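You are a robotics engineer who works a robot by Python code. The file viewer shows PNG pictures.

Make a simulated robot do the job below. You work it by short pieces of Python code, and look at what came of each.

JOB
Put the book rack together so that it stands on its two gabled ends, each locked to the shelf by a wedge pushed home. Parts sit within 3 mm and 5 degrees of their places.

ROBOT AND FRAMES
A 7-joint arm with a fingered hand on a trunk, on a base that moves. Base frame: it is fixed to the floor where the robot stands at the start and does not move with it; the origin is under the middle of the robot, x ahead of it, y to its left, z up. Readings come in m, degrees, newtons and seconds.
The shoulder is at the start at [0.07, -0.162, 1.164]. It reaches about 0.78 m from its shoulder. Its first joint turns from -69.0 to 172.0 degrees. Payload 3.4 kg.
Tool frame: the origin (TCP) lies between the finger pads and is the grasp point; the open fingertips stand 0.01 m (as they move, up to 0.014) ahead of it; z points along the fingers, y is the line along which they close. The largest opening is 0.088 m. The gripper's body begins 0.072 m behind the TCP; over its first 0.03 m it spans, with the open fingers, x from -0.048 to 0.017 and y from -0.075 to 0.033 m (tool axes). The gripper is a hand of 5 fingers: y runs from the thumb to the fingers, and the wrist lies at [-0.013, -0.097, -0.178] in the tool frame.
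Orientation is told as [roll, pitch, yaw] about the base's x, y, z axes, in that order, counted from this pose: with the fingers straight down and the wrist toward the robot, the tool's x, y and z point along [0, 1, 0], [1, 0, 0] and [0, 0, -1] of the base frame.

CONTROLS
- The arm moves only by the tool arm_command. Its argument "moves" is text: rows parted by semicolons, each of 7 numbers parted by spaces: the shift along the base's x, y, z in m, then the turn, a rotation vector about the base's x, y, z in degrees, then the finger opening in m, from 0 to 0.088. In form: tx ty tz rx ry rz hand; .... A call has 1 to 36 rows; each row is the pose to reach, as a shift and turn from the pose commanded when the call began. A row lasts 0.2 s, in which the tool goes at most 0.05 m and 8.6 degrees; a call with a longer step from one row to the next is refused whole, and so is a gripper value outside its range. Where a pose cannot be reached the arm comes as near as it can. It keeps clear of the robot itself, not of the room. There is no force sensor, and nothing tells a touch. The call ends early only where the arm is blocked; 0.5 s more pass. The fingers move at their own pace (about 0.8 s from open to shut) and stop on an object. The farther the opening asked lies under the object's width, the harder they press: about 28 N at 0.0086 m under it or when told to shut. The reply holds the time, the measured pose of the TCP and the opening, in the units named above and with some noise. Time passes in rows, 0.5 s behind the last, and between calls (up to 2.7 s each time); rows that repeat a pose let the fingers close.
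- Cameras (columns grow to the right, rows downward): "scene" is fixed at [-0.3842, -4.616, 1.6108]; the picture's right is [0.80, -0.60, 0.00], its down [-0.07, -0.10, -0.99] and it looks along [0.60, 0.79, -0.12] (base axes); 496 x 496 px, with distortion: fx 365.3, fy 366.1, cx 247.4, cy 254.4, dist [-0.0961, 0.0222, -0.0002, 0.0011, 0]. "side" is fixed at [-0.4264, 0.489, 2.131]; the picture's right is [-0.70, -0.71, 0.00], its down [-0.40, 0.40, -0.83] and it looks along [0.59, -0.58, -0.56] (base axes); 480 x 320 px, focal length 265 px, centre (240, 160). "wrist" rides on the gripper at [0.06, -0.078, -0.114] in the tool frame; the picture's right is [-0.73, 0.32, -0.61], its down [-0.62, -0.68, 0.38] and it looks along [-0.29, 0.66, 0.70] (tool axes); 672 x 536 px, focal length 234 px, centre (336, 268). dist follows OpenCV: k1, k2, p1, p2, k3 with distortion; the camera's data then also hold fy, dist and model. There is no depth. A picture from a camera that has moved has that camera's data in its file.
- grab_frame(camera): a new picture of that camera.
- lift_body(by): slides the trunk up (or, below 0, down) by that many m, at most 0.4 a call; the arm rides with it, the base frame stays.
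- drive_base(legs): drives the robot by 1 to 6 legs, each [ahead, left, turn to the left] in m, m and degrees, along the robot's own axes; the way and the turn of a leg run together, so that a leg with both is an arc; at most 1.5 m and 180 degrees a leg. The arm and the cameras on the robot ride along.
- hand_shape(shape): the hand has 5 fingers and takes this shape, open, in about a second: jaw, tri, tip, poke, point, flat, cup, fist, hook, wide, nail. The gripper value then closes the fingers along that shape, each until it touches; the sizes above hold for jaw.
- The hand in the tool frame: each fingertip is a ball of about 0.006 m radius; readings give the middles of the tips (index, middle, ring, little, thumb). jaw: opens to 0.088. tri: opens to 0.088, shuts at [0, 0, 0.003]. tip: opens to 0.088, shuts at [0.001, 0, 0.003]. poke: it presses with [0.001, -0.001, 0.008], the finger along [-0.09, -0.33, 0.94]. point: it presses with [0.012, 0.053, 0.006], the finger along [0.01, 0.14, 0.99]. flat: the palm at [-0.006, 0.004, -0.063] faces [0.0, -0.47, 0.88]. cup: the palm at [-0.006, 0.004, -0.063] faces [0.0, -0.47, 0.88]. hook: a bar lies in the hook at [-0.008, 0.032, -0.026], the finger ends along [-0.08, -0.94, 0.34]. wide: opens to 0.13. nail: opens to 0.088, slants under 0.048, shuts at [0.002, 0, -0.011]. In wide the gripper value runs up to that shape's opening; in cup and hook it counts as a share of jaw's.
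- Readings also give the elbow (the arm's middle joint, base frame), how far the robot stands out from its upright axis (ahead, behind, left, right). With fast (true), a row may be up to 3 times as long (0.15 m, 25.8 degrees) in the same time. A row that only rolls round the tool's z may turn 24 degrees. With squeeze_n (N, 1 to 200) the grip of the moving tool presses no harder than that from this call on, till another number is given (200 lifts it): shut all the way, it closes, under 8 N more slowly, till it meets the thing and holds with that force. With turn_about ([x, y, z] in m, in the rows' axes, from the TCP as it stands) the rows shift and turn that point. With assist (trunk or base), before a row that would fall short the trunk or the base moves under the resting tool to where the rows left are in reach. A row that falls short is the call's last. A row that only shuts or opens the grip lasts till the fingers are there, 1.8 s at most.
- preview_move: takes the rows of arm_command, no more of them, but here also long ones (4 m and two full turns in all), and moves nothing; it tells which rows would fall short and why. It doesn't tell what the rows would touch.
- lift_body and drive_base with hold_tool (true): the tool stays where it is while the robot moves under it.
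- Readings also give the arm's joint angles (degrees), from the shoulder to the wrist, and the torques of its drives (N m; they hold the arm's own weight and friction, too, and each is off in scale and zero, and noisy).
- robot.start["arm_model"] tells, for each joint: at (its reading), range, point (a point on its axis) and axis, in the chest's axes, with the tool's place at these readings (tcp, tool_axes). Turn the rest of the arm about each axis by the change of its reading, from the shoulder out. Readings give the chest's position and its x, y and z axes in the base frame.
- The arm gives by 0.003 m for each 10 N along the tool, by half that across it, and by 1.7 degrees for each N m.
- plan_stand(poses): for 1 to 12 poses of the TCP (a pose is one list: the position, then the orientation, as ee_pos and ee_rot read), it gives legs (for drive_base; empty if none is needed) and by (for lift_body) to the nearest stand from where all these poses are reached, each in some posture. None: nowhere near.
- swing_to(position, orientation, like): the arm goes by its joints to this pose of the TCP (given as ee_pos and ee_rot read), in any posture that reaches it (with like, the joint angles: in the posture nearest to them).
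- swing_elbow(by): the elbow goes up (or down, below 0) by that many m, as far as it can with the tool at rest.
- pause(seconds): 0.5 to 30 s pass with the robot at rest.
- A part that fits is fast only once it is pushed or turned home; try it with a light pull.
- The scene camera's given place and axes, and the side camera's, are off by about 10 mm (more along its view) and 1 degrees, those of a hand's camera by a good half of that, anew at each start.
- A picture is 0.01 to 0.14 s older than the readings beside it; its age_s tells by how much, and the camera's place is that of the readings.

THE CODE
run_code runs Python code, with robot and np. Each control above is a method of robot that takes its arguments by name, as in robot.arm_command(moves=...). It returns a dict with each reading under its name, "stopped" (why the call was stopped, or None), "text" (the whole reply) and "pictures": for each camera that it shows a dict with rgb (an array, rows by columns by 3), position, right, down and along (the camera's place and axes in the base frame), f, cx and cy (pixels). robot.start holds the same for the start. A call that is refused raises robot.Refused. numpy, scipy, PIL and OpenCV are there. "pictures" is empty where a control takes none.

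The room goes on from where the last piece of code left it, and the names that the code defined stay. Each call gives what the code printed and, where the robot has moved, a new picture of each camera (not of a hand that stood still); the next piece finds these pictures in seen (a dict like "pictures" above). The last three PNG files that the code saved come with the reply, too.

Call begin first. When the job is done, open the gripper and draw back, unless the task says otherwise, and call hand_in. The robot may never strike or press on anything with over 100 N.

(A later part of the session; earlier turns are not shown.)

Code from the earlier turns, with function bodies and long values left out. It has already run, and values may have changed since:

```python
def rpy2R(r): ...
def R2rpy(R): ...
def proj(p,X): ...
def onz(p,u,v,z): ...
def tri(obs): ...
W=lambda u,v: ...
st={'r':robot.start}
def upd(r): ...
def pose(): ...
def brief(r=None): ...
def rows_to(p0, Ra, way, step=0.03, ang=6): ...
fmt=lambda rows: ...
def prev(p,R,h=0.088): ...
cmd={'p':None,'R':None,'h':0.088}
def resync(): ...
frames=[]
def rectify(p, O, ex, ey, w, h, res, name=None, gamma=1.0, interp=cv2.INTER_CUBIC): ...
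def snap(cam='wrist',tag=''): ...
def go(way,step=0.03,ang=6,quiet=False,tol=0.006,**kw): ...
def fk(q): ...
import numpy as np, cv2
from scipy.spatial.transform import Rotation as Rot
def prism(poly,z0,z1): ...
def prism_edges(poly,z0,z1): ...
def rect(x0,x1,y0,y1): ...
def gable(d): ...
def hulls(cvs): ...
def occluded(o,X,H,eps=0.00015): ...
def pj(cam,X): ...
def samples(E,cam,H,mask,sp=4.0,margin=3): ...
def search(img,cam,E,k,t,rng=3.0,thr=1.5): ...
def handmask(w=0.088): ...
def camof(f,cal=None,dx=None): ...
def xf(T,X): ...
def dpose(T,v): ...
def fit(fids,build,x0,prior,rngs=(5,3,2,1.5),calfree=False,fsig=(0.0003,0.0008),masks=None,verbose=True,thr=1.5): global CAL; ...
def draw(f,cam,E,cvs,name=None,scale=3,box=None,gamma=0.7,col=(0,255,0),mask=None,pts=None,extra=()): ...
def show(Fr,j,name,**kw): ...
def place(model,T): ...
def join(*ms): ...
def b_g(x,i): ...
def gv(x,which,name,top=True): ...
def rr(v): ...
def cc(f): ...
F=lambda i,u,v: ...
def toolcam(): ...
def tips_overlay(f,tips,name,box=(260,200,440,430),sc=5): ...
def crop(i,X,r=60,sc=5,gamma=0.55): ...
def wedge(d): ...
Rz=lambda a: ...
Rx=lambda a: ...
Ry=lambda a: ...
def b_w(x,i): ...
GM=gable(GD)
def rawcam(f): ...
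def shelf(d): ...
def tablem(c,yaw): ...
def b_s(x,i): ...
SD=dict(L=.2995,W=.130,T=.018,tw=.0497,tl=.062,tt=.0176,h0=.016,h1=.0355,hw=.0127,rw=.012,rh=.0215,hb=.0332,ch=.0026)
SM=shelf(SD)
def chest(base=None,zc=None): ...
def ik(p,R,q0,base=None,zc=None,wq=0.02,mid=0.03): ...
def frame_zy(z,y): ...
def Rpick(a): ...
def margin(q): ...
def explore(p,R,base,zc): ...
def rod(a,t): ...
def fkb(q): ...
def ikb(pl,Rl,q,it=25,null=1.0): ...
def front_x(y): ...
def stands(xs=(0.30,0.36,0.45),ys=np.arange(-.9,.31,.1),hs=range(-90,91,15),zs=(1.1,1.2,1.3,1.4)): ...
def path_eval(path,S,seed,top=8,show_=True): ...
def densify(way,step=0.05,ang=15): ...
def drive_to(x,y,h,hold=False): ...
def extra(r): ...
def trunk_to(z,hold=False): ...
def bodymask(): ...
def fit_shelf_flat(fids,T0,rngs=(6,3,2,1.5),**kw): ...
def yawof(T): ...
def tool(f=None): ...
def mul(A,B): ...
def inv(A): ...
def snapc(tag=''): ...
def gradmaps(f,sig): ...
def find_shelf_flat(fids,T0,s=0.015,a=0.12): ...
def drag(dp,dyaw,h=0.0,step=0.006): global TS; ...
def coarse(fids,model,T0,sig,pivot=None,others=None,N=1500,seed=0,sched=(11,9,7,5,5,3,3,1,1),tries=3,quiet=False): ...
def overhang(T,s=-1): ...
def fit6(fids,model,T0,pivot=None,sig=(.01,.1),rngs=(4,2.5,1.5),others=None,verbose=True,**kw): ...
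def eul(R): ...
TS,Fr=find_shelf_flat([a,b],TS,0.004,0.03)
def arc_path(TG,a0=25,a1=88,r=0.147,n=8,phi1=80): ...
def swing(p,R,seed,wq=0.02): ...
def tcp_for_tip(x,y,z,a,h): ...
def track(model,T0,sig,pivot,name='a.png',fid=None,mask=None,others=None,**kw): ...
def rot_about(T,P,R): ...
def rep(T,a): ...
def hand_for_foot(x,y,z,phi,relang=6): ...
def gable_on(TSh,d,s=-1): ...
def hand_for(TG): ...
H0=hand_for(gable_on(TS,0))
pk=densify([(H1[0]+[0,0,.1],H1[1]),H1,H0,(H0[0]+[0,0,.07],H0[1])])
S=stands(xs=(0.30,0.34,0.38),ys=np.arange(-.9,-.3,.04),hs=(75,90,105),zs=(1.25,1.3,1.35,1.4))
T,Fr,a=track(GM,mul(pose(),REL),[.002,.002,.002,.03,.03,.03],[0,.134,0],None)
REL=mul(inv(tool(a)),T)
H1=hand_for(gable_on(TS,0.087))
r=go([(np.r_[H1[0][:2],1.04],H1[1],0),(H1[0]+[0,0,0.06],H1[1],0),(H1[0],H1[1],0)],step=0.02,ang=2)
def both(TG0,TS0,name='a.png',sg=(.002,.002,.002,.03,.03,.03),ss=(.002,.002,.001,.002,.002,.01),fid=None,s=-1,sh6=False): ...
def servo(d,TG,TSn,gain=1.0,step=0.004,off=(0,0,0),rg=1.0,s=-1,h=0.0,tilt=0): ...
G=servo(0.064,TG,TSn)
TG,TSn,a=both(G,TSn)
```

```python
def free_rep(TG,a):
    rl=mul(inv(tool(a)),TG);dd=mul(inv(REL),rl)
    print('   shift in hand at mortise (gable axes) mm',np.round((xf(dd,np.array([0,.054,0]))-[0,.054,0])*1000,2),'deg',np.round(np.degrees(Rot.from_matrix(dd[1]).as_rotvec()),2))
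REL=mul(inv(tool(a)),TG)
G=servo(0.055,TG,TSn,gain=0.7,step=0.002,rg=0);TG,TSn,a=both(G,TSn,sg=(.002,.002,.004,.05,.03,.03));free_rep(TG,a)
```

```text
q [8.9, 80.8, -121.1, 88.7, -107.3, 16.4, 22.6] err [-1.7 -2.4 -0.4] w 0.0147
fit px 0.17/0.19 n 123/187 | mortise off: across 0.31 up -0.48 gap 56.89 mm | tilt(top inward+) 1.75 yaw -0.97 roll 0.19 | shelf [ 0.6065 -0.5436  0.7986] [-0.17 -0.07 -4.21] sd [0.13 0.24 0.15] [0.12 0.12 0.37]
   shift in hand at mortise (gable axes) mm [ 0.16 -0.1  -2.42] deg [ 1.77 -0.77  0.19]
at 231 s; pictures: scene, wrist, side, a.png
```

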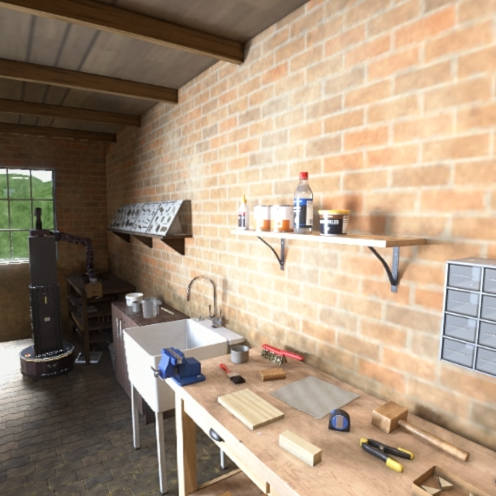

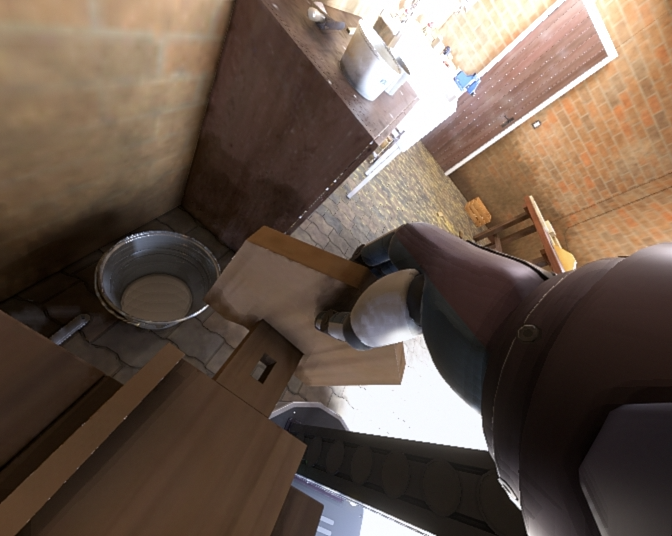

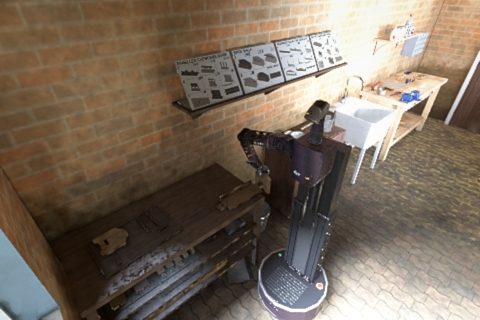

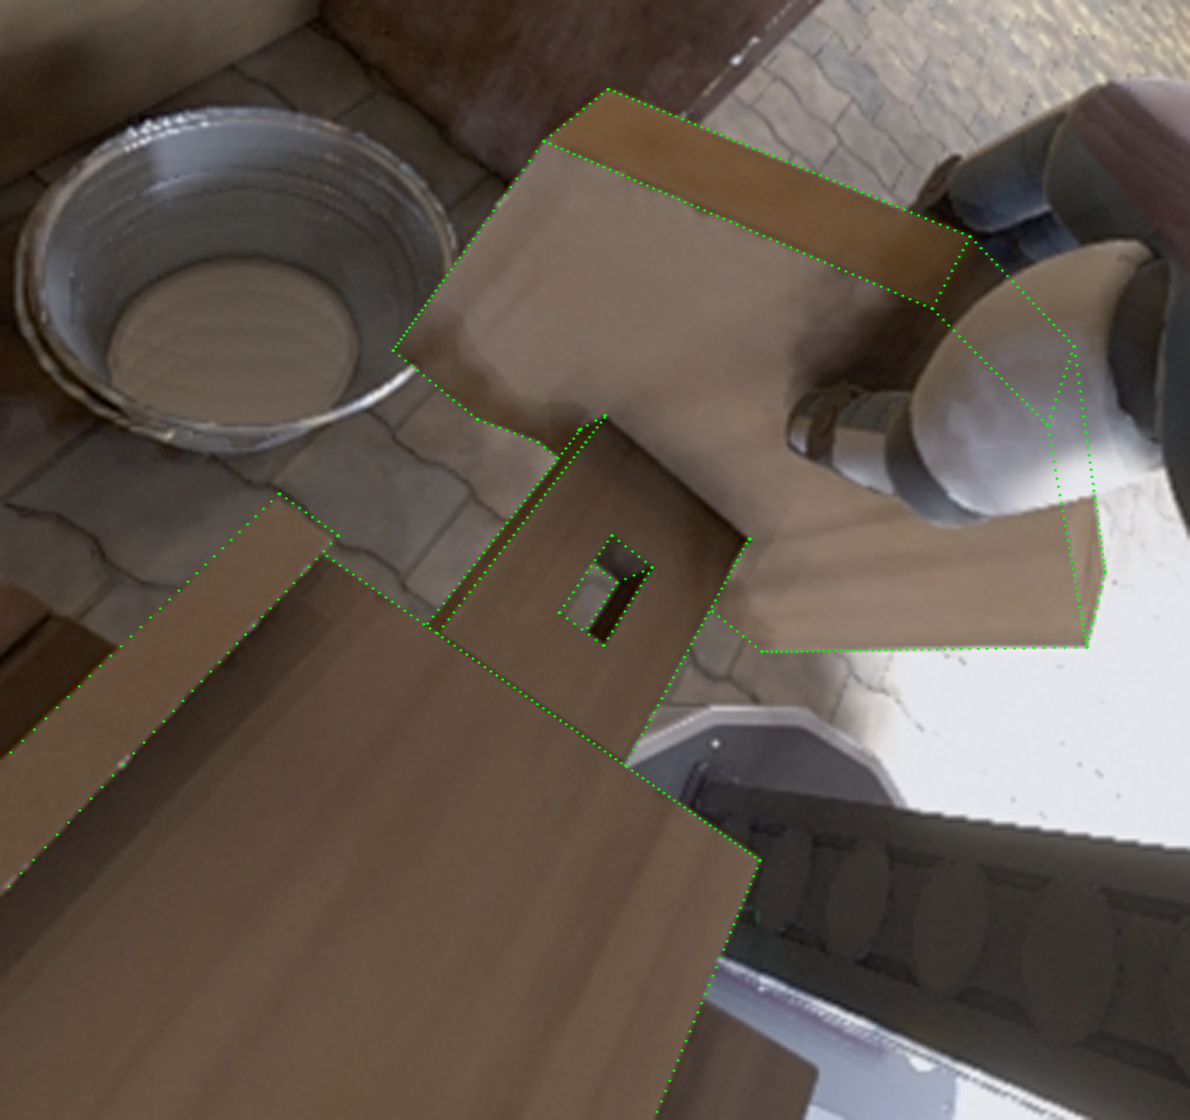

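```python
def gap_of(TG,TSn,s=-1): return -(xf(mul(inv(gable_on(TSn,0,s)),TG),np.array([0,.054,0]))[2])
for k in range(3):
    G=servo(gap_of(TG,TSn)-0.005,TG,TSn,gain=0.7,step=0.002,rg=0.9);TG,TSn,a=both(G,TSn,sg=(.002,.002,.004,.05,.03,.03));free_rep(TG,a)
    if abs(TSn[0][1]-TS[0][1])>0.003:break
```

```text
q [7.6, 81.3, -120.1, 89.5, -114.4, 15.0, 28.5] err [-1.2 -3.9  0.1] w 0.0146
fit px 0.15/0.18 n 121/185 | mortise off: across 0.07 up -0.39 gap 53.36 mm | tilt(top inward+) 0.93 yaw -0.03 roll 0.21 | shelf [ 0.6066 -0.5443  0.7988] [-0.15 -0.06 -4.29] sd [0.13 0.24 0.15] [0.12 0.12 0.37]
   shift in hand at mortise (gable axes) mm [ 0.11 -0.13 -3.47] deg [ 2.56 -0.82  0.17]
   q [7.5, 81.8, -119.3, 90.3, -116.9, 15.4, 30.8] err [-0.2 -1.9 -0. ] w 0.0148
fit px 0.16/0.14 n 132/184 | mortise off: across 0.18 up -0.40 gap 49.18 mm | tilt(top inward+) 0.35 yaw -1.62 roll 0.19 | shelf [ 0.6071 -0.5423  0.7994] [-0.14 -0.04 -4.5 ] sd [0.13 0.24 0.14] [0.11 0.12 0.36]
   shift in hand at mortise (gable axes) mm [ 1.73 -0.15 -3.72] deg [ 2.63 -2.65  0.42]
   q [7.0, 82.2, -118.1, 91.3, -122.0, 16.8, 34.2] err [-1.1 -3.2 -0.2] w 0.0155
fit px 0.14/0.14 n 133/183 | mortise off: across 0.11 up -0.24 gap 48.83 mm | tilt(top inward+) 0.68 yaw -1.90 roll 0.16 | shelf [ 0.6068 -0.5394  0.7999] [-0.14 -0.05 -4.65] sd [0.13 0.22 0.14] [0.11 0.13 0.37]
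   shift in hand at mortise (gable axes) mm [ 2.76  0.1  -4.48] deg [ 3.27 -4.8   0.47]
at 234 s; pictures: scene, wrist, side, a.png
```

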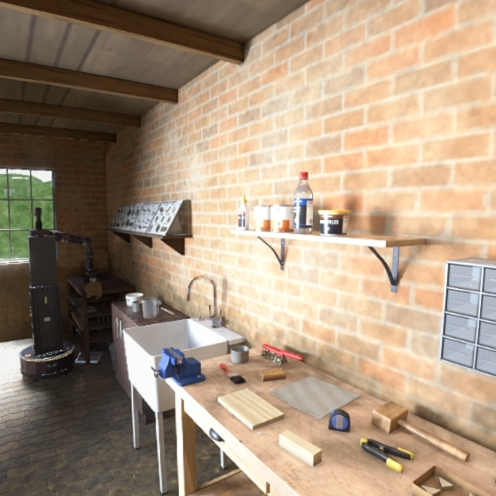

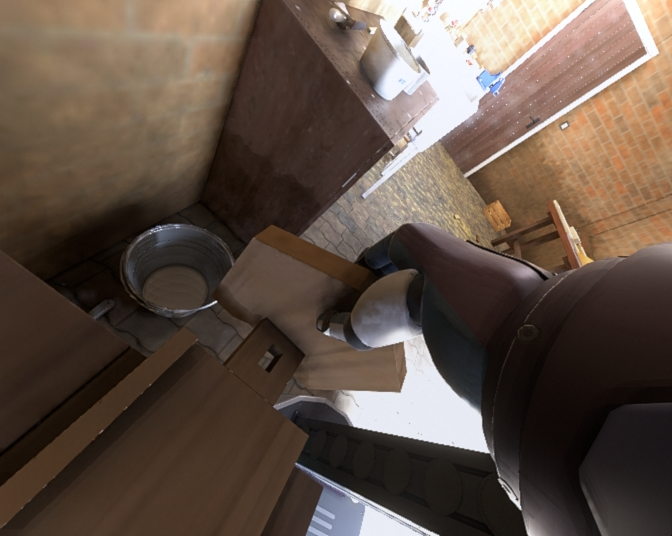

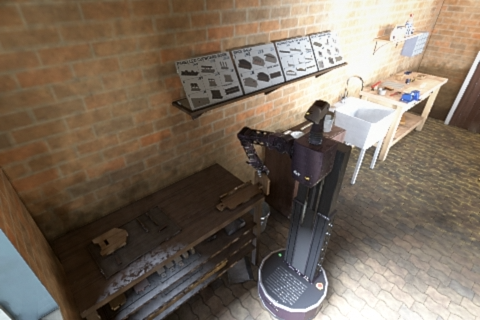

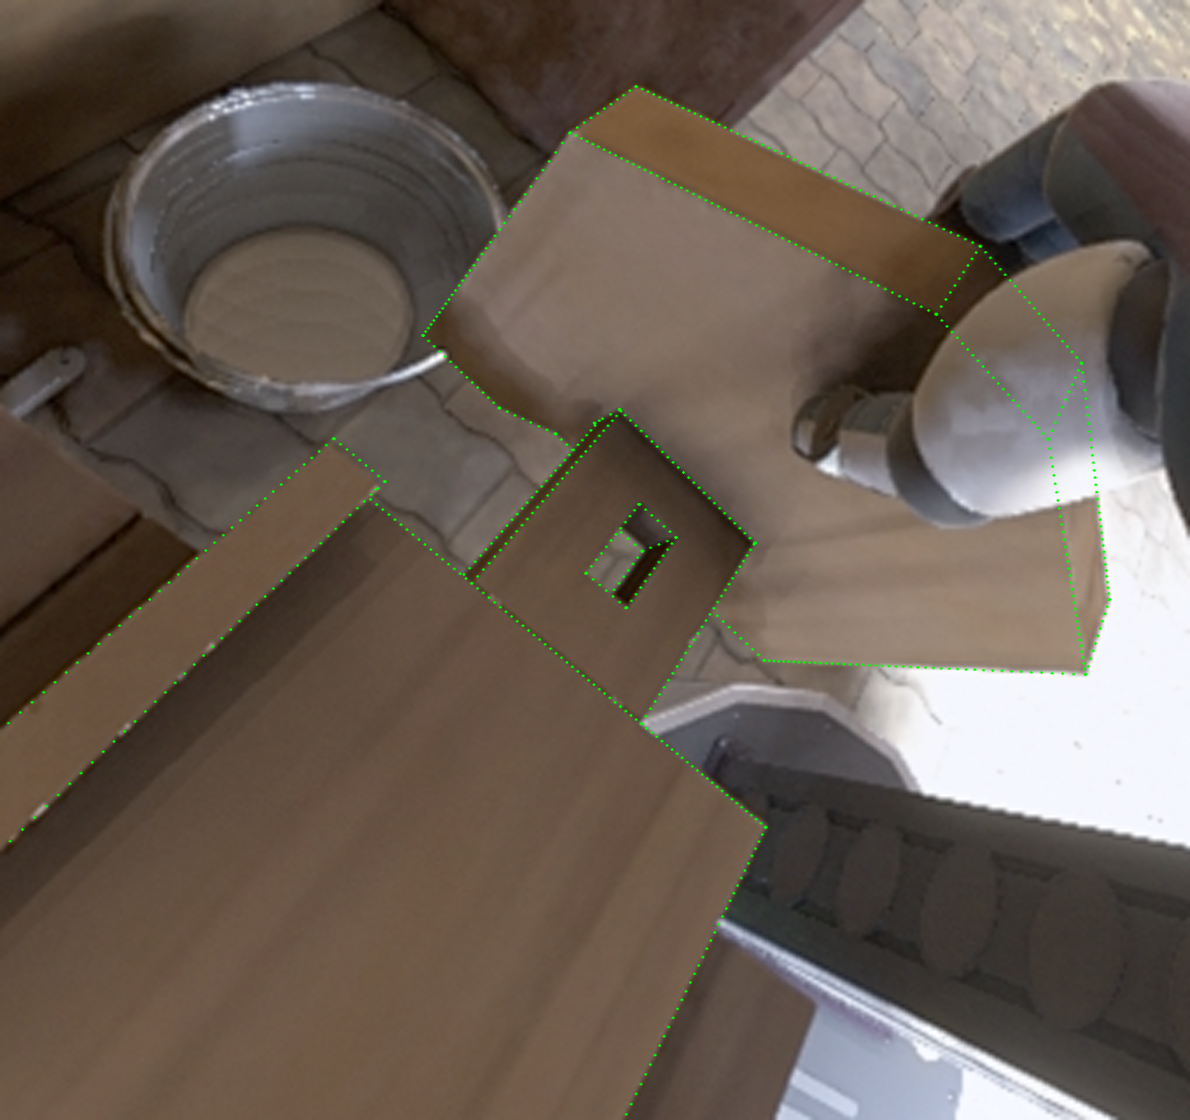

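```python
def nudge(TG,dp=(0,0,0),rv=(0,0,0),n=3,Z=None):
    # move the hand in gable axes (x across, y up, z inward), turning about the mortise
    Rz_=TG[1] if Z is None else Z;P0=xf(TG,np.array([0,.054,0]));Hn=rot_about((cmd['p'],cmd['R']),P0,Rot.from_rotvec(Rz_@np.radians(rv)).as_matrix())
    return go([(Hn[0]+Rz_@np.array(dp),Hn[1],cmd['h'],n)],quiet=True)
SG=(.002,.002,.004,.04,.04,.02)
nudge(TG,(0,0,-0.0025));TG,TSn,a=both(TG,TSn,None,sg=SG);free_rep(TG,a)
nudge(TG,(0,0,0),(0,2,0));TG,TSn,a=both(TG,TSn,sg=SG);free_rep(TG,a);print(st['r']['fingertips'])
```

```text
fit px 0.12/0.16 n 134/185 | mortise off: across 0.13 up -0.54 gap 48.94 mm | tilt(top inward+) -0.69 yaw -1.77 roll 0.16 | shelf [ 0.6063 -0.54    0.8003] [-0.21 -0.04 -4.64] sd [0.13 0.23 0.14] [0.11 0.12 0.37]
   shift in hand at mortise (gable axes) mm [ 2.56  0.02 -2.89] deg [ 2.14 -4.59  0.38]
fit px 0.10/0.20 n 132/216 | mortise off: across -0.06 up -0.59 gap 49.51 mm | tilt(top inward+) -0.88 yaw -0.31 roll 0.17 | shelf [ 0.6053 -0.5394  0.7999] [-0.19 -0.05 -4.66] sd [0.13 0.23 0.14] [0.1  0.12 0.34]
   shift in hand at mortise (gable axes) mm [ 2.87  0.07 -2.48] deg [ 1.93 -5.24  0.59]
[[0.001, 0.0195, 0.0035], [-0.0088, 0.0178, 0.002], [-0.0222, 0.0162, -0.0006], [-0.0353, 0.0144, -0.0111], [-0.0005, -0.006, 0.0017]]
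at 236 s; pictures: scene, wrist, side, a.png
```

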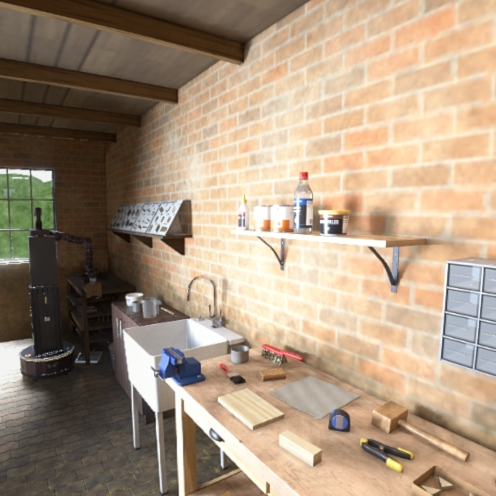

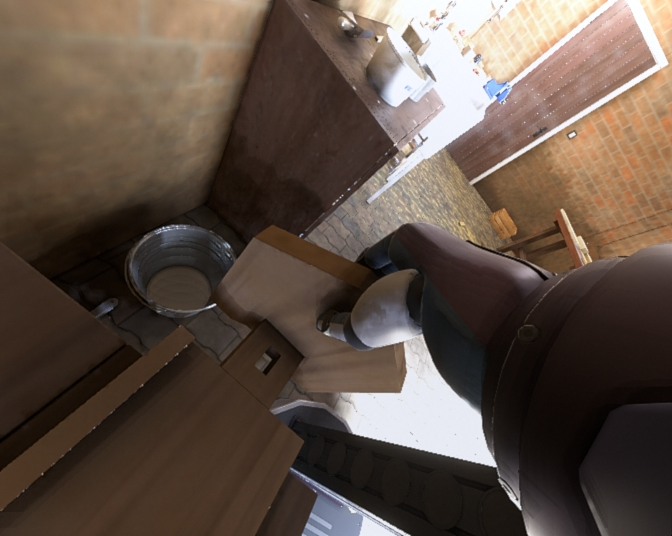

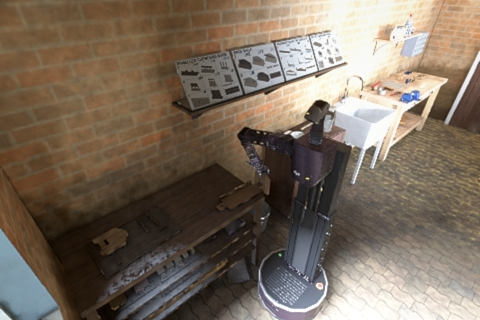

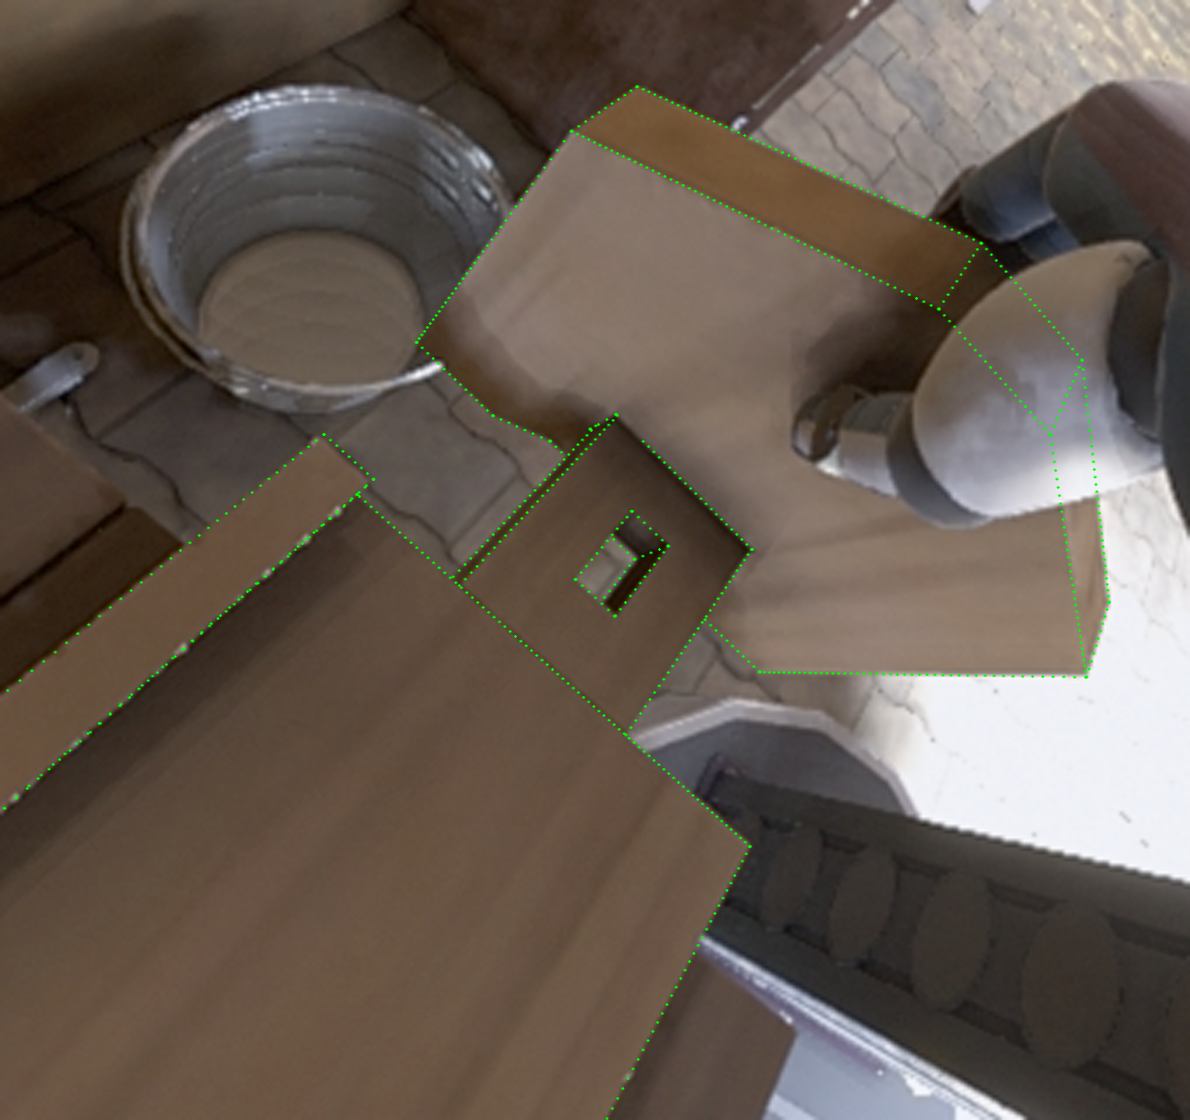

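```python
def wiggle(TG,TSn,adv,n=6,amp=(0,1.5,0),lat=(0,0),pre=(0,0,0),prer=(0,0,0),s=-1):
    Z=gable_on(TSn,0,s)[1];P0=xf(TG,np.array([0,.054,0]));H=(cmd['p'].copy(),cmd['R'].copy());way=[]
    for k in range(1,n+1):
        sg=0 if k==n else (1 if ((k-1)//1)%2==0 else -1);t=min(1,k/2)
        Hn=rot_about(H,P0,Rot.from_rotvec(Z@np.radians(sg*np.array(amp)+t*np.array(prer))).as_matrix())
        way.append((Hn[0]+Z@(np.array([lat[0]*sg,lat[1]*sg,adv*k/n])+t*np.array(pre)),Hn[1],cmd['h'],2))
    r=go(way,quiet=True,step=0.05,ang=8);print('   err',np.round((np.array(r['ee_pos'])-cmd['p'])*1000,1),'w',r['width'])
    return (TG[0]+Z[:,2]*adv*0.7,TG[1])
G=wiggle(TG,TSn,0.005,pre=(0,0.0005,0),prer=(0,0.5,0));TG,TSn,a=both(G,TSn,sg=SG);free_rep(TG,a)
```

```text
err [-1.3 -3.6  0.5] w 0.0151
fit px 0.14/0.19 n 126/215 | mortise off: across -0.14 up -0.46 gap 49.29 mm | tilt(top inward+) 0.04 yaw 2.86 roll 0.29 | shelf [ 0.6061 -0.536   0.7996] [-0.25 -0.13 -4.57] sd [0.13 0.25 0.14] [0.1  0.11 0.33]
   shift in hand at mortise (gable axes) mm [ 2.23 -0.   -4.27] deg [ 3.03 -2.38  0.57]
at 239 s; pictures: scene, wrist, side, a.png
```

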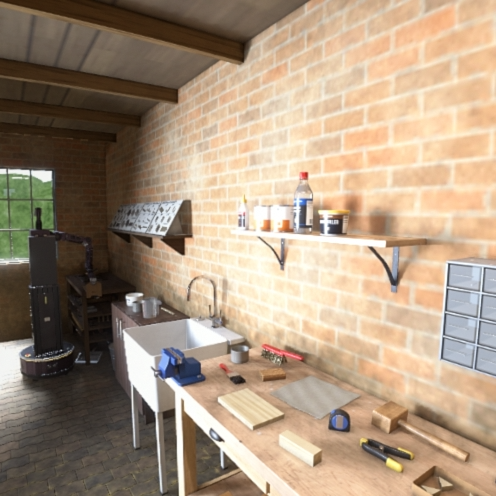

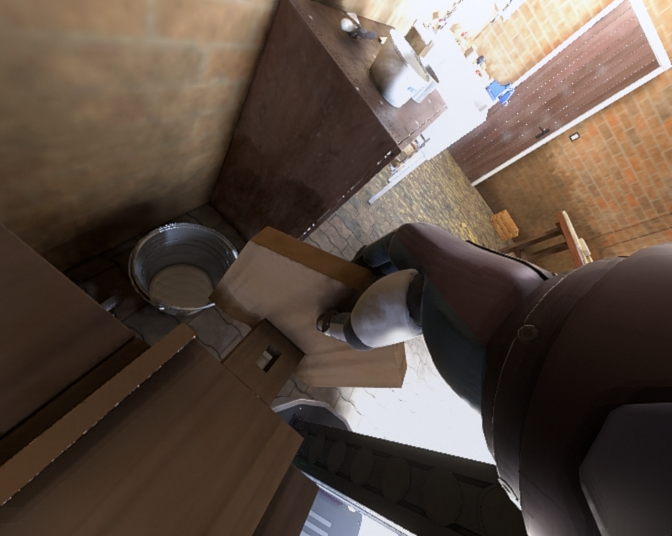

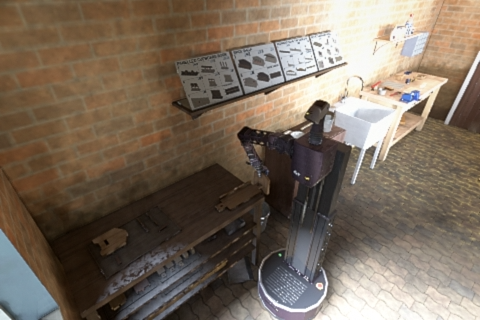

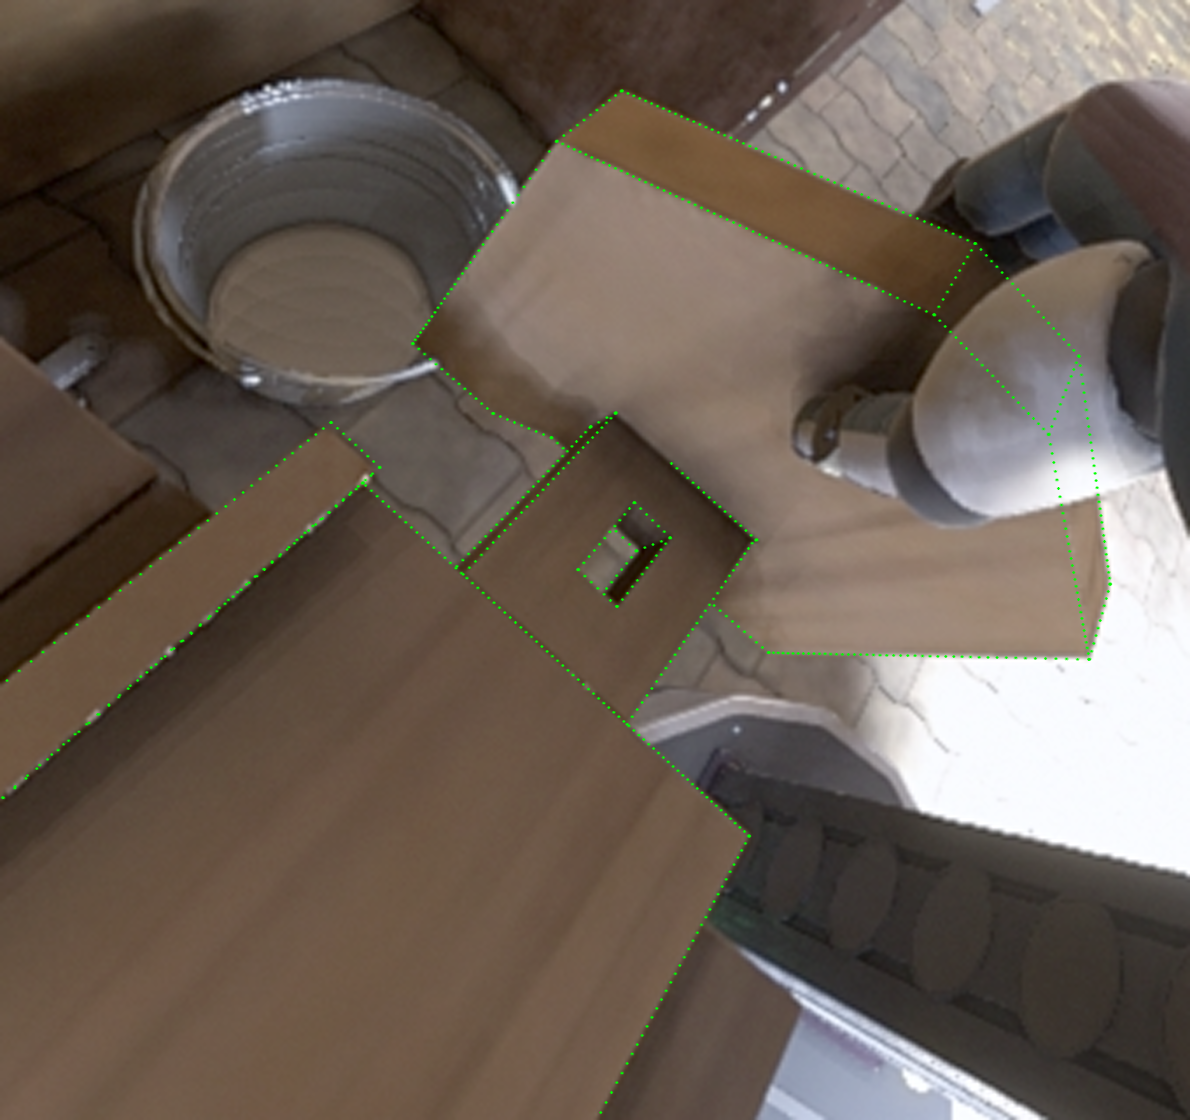

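```python
def piv(TSn,s=-1): return xf(TSn,np.array([0,s*.17,0]))
nudge(TG,(0,-0.002,-0.001),(0,-2.0,0));TG,TSn,a=both(TG,TSn,None,sg=SG,sh6=True);free_rep(TG,a);print(piv(TSn),np.round((np.array(st['r']['ee_pos'])-cmd['p'])*1000,1))
nudge(TG,(0,0,0.005),n=4);TG,TSn,a=both((TG[0]+TG[1][:,2]*.003,TG[1]),TSn,sg=SG,sh6=True);free_rep(TG,a);print(piv(TSn),np.round((np.array(st['r']['ee_pos'])-cmd['p'])*1000,1))
```

```text
Python died in this piece (out of memory, or a crash in a library). The names are as they were before it; the robot is as its last call left it.
at 240 s; pictures: scene, wrist, side
```

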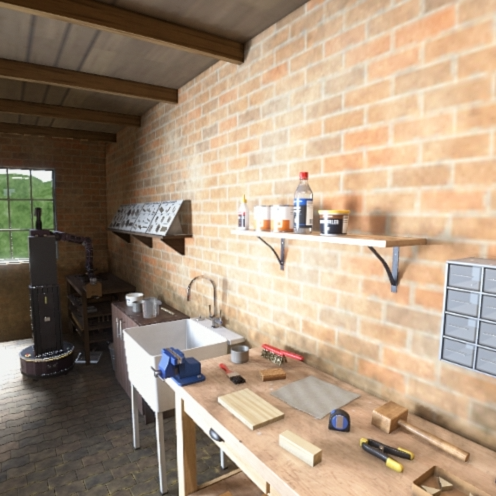

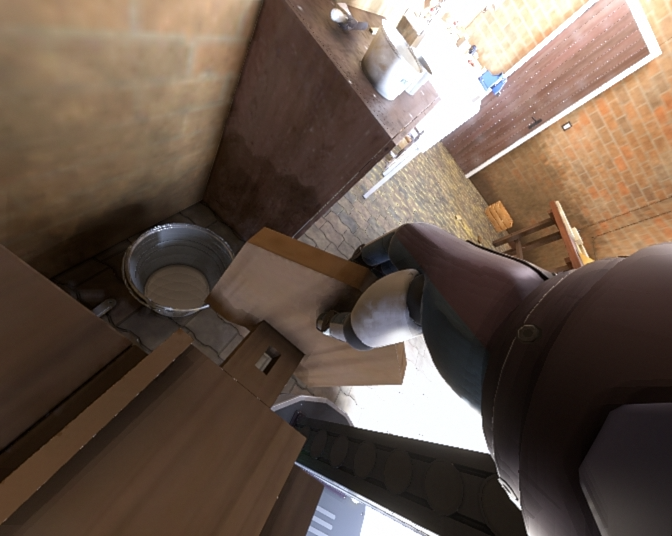

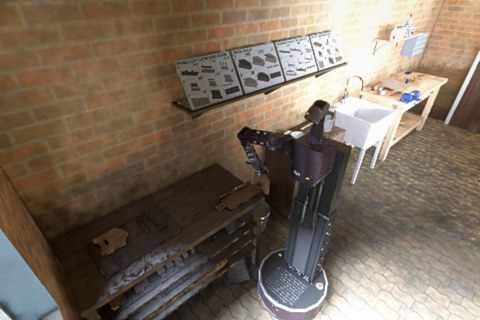

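```python
import gc
def clear(keep=()):
    for f in frames:
        if f['i'] not in keep:
            for k in [k for k in f if isinstance(k,tuple) and k[0]=='g']: del f[k]
clear();gc.collect()
_gm=gradmaps
def gradmaps(f,sig):
    if ('g',sig) not in f: clear(keep=(f['i'],f['i']-1,f['i']+1))
    return _gm(f,sig)
old=st['r'];r=upd(robot.pause(seconds=0.5))
print('moved (gable axes) mm',TG[1].T@(np.array(r['ee_pos'])-old['ee_pos'])*1000,'deg',TG[1].T@np.degrees(Rot.from_matrix(rpy2R(r['ee_rot'])@rpy2R(old['ee_rot']).T).as_rotvec()),r['time'],old['time'])
```

```text
Traceback (most recent call last):
  File "code57", line 7, in <module>
    clear();gc.collect()
    ~~~~~^^
  File "code57", line 5, in clear
    if f['i'] not in keep:
       ~^^^^^
KeyError: 'i'
at 240 s; pictures: none, as the robot has not moved
```

```python
for i,f in enumerate(frames): f['i']=i
clear();gc.collect()
_gm=gradmaps
def gradmaps(f,sig):
    if ('g',sig) not in f: clear(keep=(f['i'],f['i']-1,f['i']+1))
    return _gm(f,sig)
old=st['r'];r=upd(robot.pause(seconds=0.5))
print('moved (gable axes) mm',TG[1].T@(np.array(r['ee_pos'])-old['ee_pos'])*1000,'deg',TG[1].T@np.degrees(Rot.from_matrix(rpy2R(r['ee_rot'])@rpy2R(old['ee_rot']).T).as_rotvec()),r['time'],old['time'])
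```

```text
moved (gable axes) mm [-1.7391 -1.3005 -1.1421] deg [ 0.1927 -2.1007 -0.0105] 240.4 239.0
at 240 s; pictures: scene, wrist, side
```

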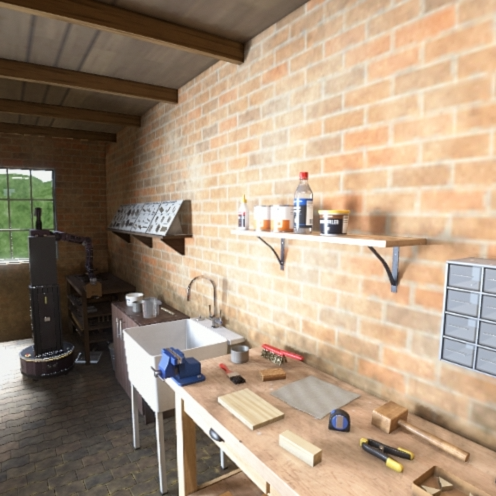

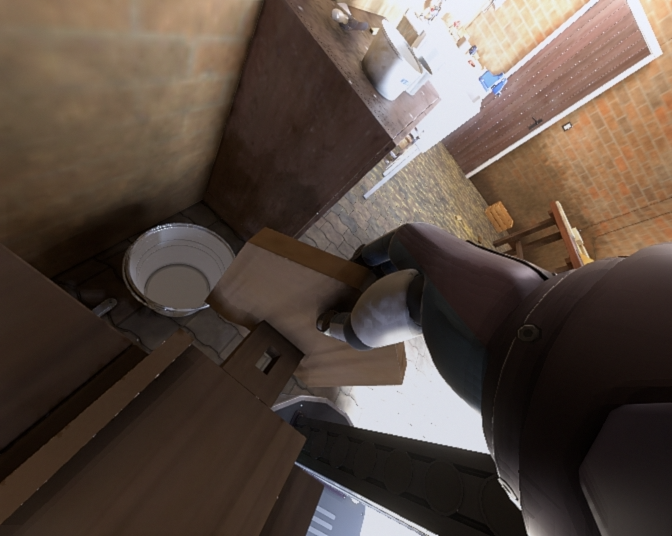

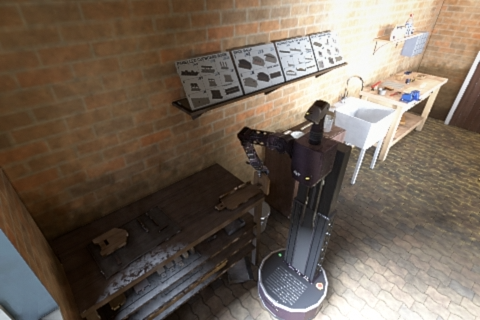

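```python
def piv(TSn,s=-1): return xf(TSn,np.array([0,s*.17,0]))
Hn=rot_about((cmd['p'],cmd['R']),xf(TG,np.array([0,.054,0])),Rot.from_rotvec(TG[1]@np.radians([0,-2,0])).as_matrix());cmd['p']=Hn[0]+TG[1]@np.array([0,-.002,-.001]);cmd['R']=Hn[1]
def look(G=None,name='a.png',s=-1):
    global TG,TSn,a
    TG,TSn,a=both(TG if G is None else G,TSn,name,sg=SG,sh6=True,s=s);free_rep(TG,a);print('   pivot',piv(TSn,s),'err',np.round((np.array(st['r']['ee_pos'])-cmd['p'])*1000,1),'tau',st['r']['joint torques'])
look(name=None)
nudge(TG,(0,0,0.005),n=4);look((TG[0]+TG[1][:,2]*.003,TG[1]))
```

```text
fit px 0.13/0.19 n 128/214 | mortise off: across -0.19 up -0.77 gap 48.92 mm | tilt(top inward+) -1.52 yaw 2.19 roll -0.32 | shelf [ 0.6073 -0.5358  0.7977] [-0.64  0.55 -4.43] sd [0.13 0.25 0.15] [0.14 0.13 0.53]
   shift in hand at mortise (gable axes) mm [ 1.77 -0.2  -2.72] deg [ 1.79 -0.81  0.6 ]
   pivot [ 0.5942 -0.7053  0.7996] err [ 0.1 -3.6  1.2] tau [-3.1, 13.02, -3.12, 0.24, 0.21, 0.7, 0.09]
fit px 0.12/0.20 n 119/218 | mortise off: across -0.00 up -1.36 gap 48.11 mm | tilt(top inward+) 0.21 yaw 1.85 roll -0.49 | shelf [ 0.6069 -0.5357  0.7971] [-0.99  0.28 -4.24] sd [0.15 0.27 0.15] [0.13 0.13 0.55]
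   shift in hand at mortise (gable axes) mm [ 1.53 -0.03 -5.52] deg [ 3.69 -1.03  0.43]
   pivot [ 0.5944 -0.7053  0.8001] err [-0.2 -3.6  1.1] tau [-1.43, 12.74, -2.37, 0.61, 0.21, 0.49, -0.01]
at 242 s; pictures: scene, wrist, side, a.png
```

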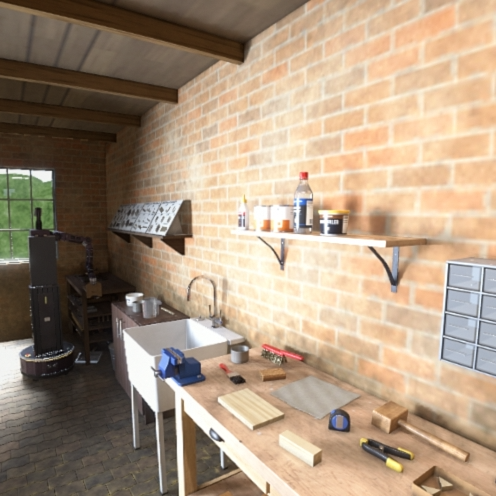

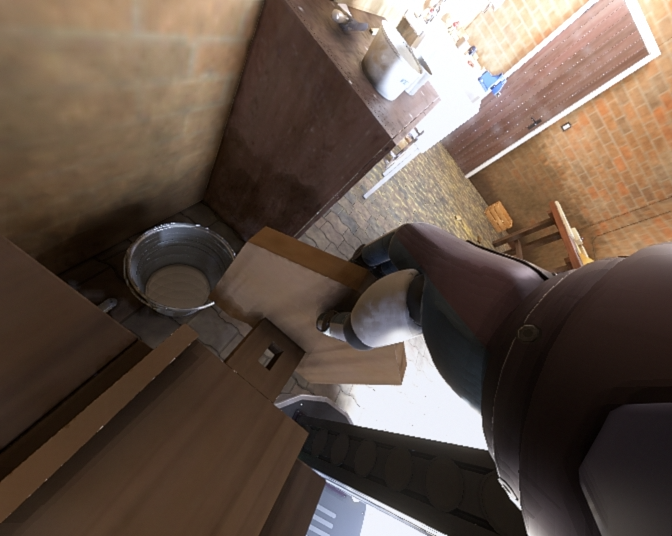

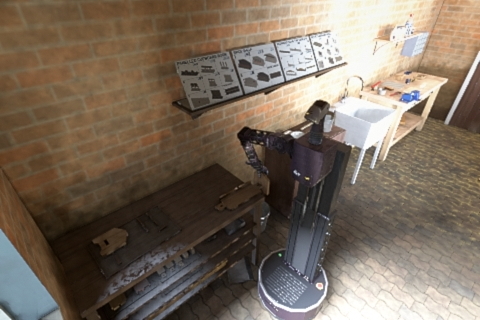

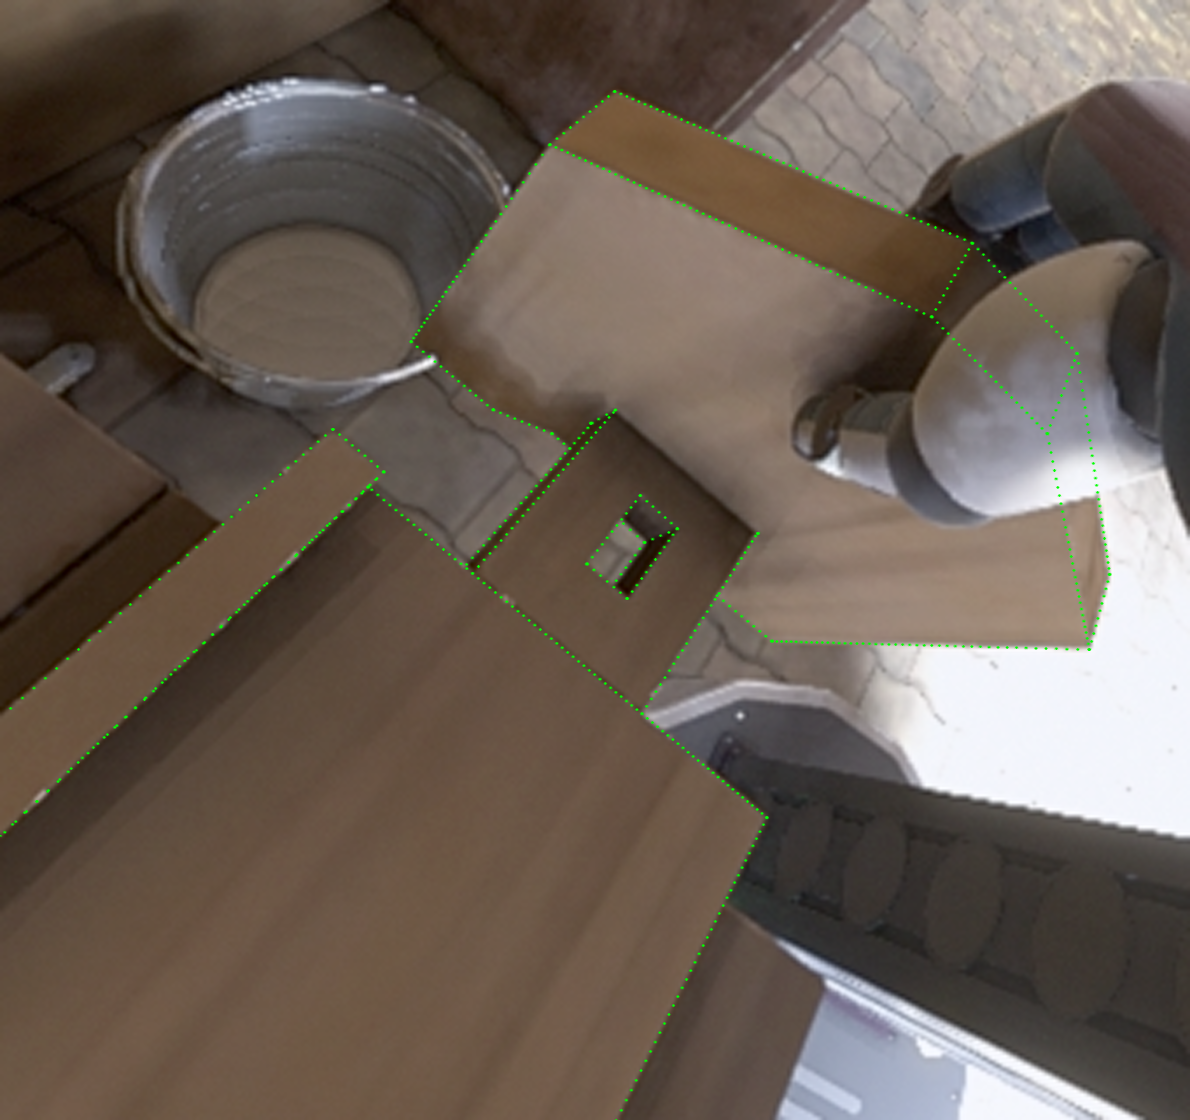

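```python
nudge(TG,(0,0,0.005),(0,-1.5,0),n=4);look((TG[0]+TG[1][:,2]*.003,TG[1]))
```

```text
fit px 0.11/0.20 n 121/177 | mortise off: across 0.40 up -1.63 gap 40.07 mm | tilt(top inward+) -0.82 yaw 0.67 roll 0.19 | shelf [ 0.6066 -0.5361  0.7982] [-0.78 -0.07 -4.39] sd [0.14 0.26 0.15] [0.22 0.18 0.78]
   shift in hand at mortise (gable axes) mm [ 1.43 -0.09 -3.56] deg [ 2.4  -1.06  0.35]
   pivot [ 0.5936 -0.7056  0.8005] err [-1.  -3.2  0.6] tau [-2.13, 12.85, -2.64, 0.22, 0.16, 0.57, 0.07]
at 243 s; pictures: scene, wrist, side, a.png
```

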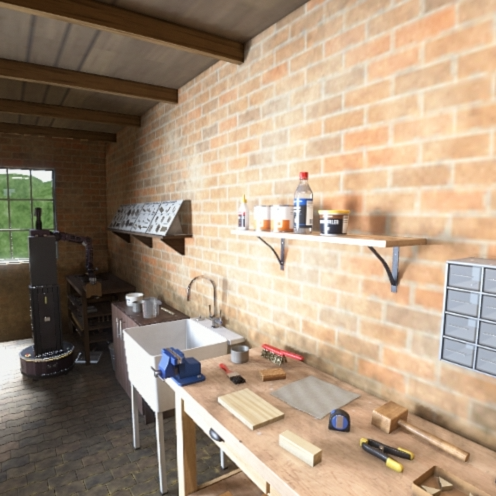

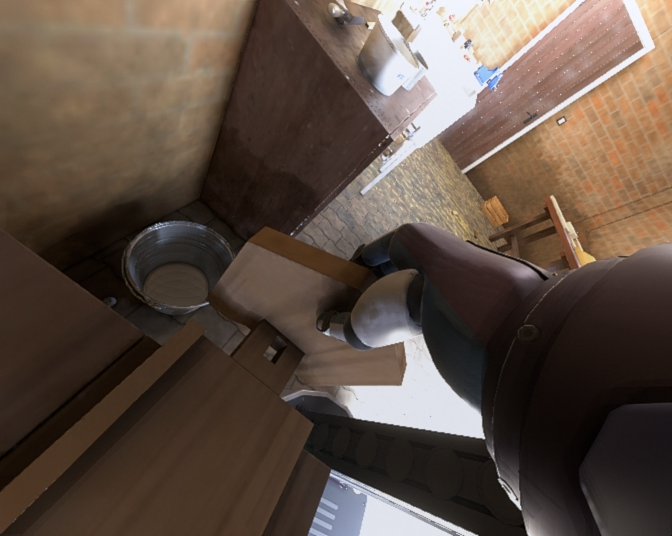

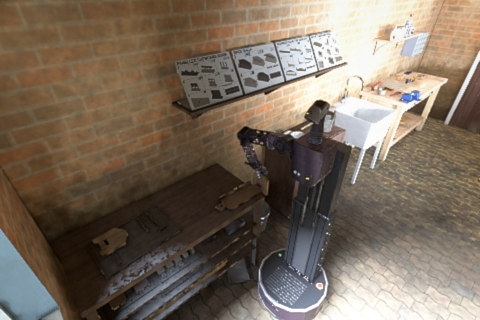

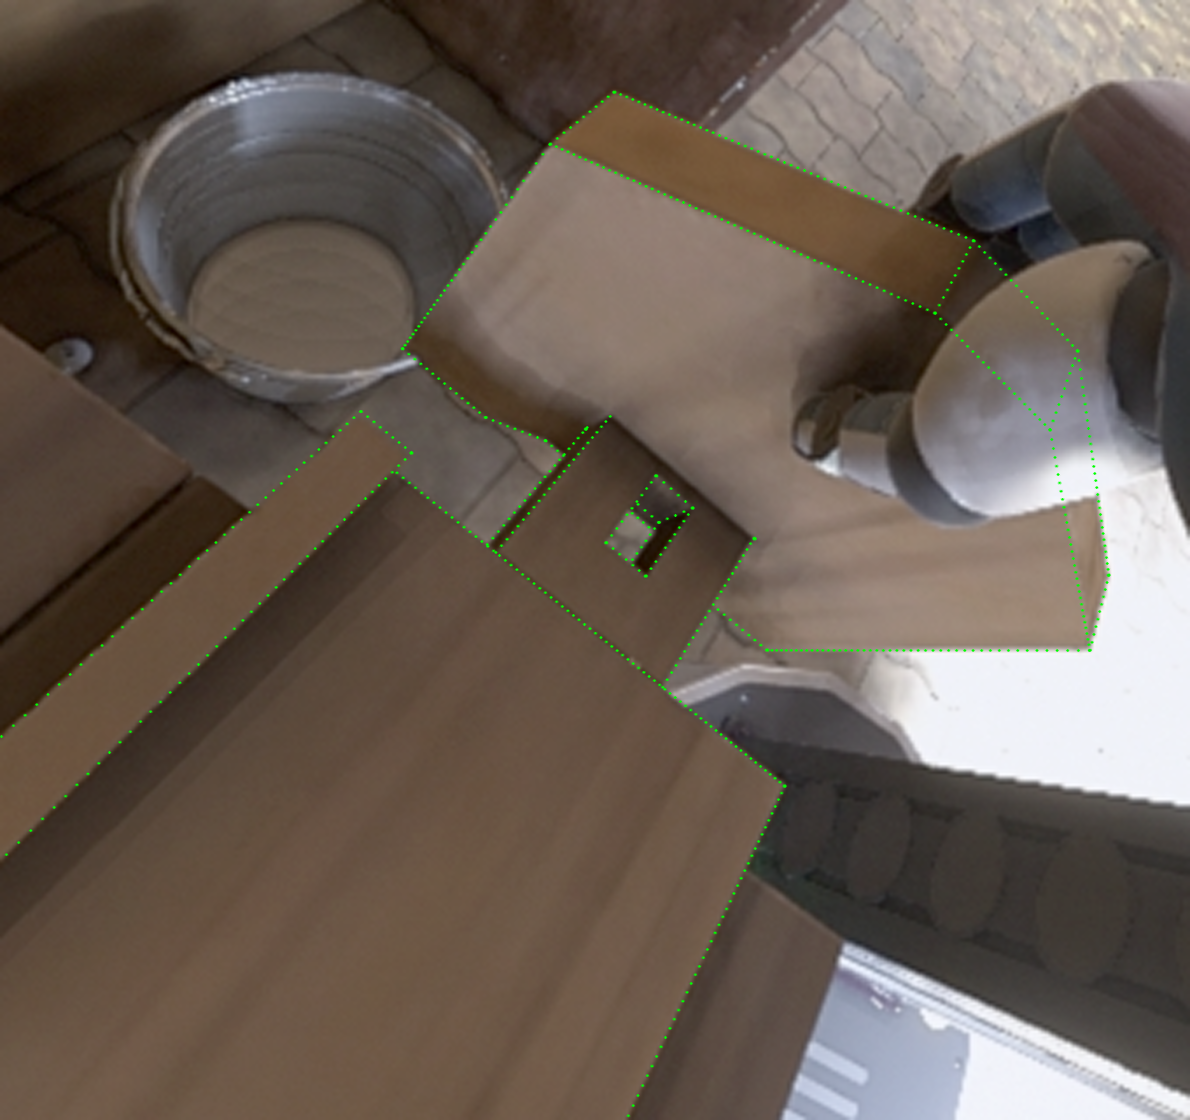

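```python
def flatZ(TSn,s=-1): return gable_on((TSn[0],Rz(yawof(TSn))),0,s)[1]
def angs(TG,Z): return np.degrees(Rot.from_matrix(Z.T@TG[1]).as_rotvec())
for k in range(4):
    y0=piv(TSn)[1];Z=flatZ(TSn);an=angs(TG,Z)
    nudge(TG,(0,0,0.008),(-0.5*an[0],-0.6*an[1],0),n=5,Z=Z);look((TG[0]+Z[:,2]*.007,TG[1]))
    if piv(TSn)[1]-y0>0.0025:break
```

```text
fit px 0.14/0.17 n 128/167 | mortise off: across 0.31 up -2.24 gap 31.12 mm | tilt(top inward+) -1.28 yaw 0.19 roll 0.53 | shelf [ 0.6064 -0.535   0.7996] [-0.36 -0.55 -4.44] sd [0.13 0.26 0.14] [0.25 0.23 0.84]
   shift in hand at mortise (gable axes) mm [ 1.74 -0.07 -2.07] deg [ 1.35 -1.09  0.59]
   pivot [ 0.5932 -0.7045  0.8006] err [-1.8 -2.7  0.7] tau [-1.7, 12.63, -2.16, 0.32, 0.14, 0.62, 0.03]
fit px 0.14/0.17 n 121/160 | mortise off: across 0.31 up -2.16 gap 22.94 mm | tilt(top inward+) -0.89 yaw 0.25 roll 0.72 | shelf [ 0.6073 -0.5347  0.7998] [-0.35 -0.66 -4.45] sd [0.13 0.25 0.16] [0.27 0.28 0.97]
   shift in hand at mortise (gable axes) mm [ 1.88 -0.18 -2.79] deg [ 1.82 -1.08  0.64]
   pivot [ 0.5941 -0.7042  0.8008] err [-0.2 -2.2  0.3] tau [-1.5, 12.83, -2.26, -0.05, 0.24, 0.74, 0.05]
fit px 0.12/0.13 n 102/151 | mortise off: across 0.56 up -1.57 gap 14.86 mm | tilt(top inward+) -0.46 yaw -0.18 roll 0.20 | shelf [ 0.6072 -0.5353  0.7997] [-0.29 -0.37 -4.37] sd [0.14 0.25 0.23] [0.26 0.31 0.97]
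   shift in hand at mortise (gable axes) mm [ 1.19 -0.04 -2.46] deg [ 1.58 -0.94  0.11]
   pivot [ 0.5943 -0.7048  0.8005] err [-0.2 -2.4  0.1] tau [-1.28, 12.28, -2.01, -0.1, 0.23, 0.63, -0.01]
fit px 0.12/0.11 n 98/146 | mortise off: across 0.25 up -1.59 gap 6.94 mm | tilt(top inward+) -0.44 yaw -0.03 roll 0.90 | shelf [ 0.6076 -0.5349  0.7999] [-0.05 -0.86 -4.52] sd [0.13 0.25 0.25] [0.28 0.41 1.01]
   shift in hand at mortise (gable axes) mm [ 1.98 -0.21 -2.11] deg [ 1.32 -0.91  0.67]
   pivot [ 0.5943 -0.7044  0.8001] err [ 0.  -2.9  0.4] tau [-1.46, 12.5, -2.02, 0.09, 0.18, 0.86, 0.04]
at 249 s; pictures: scene, wrist, side, a.png
```

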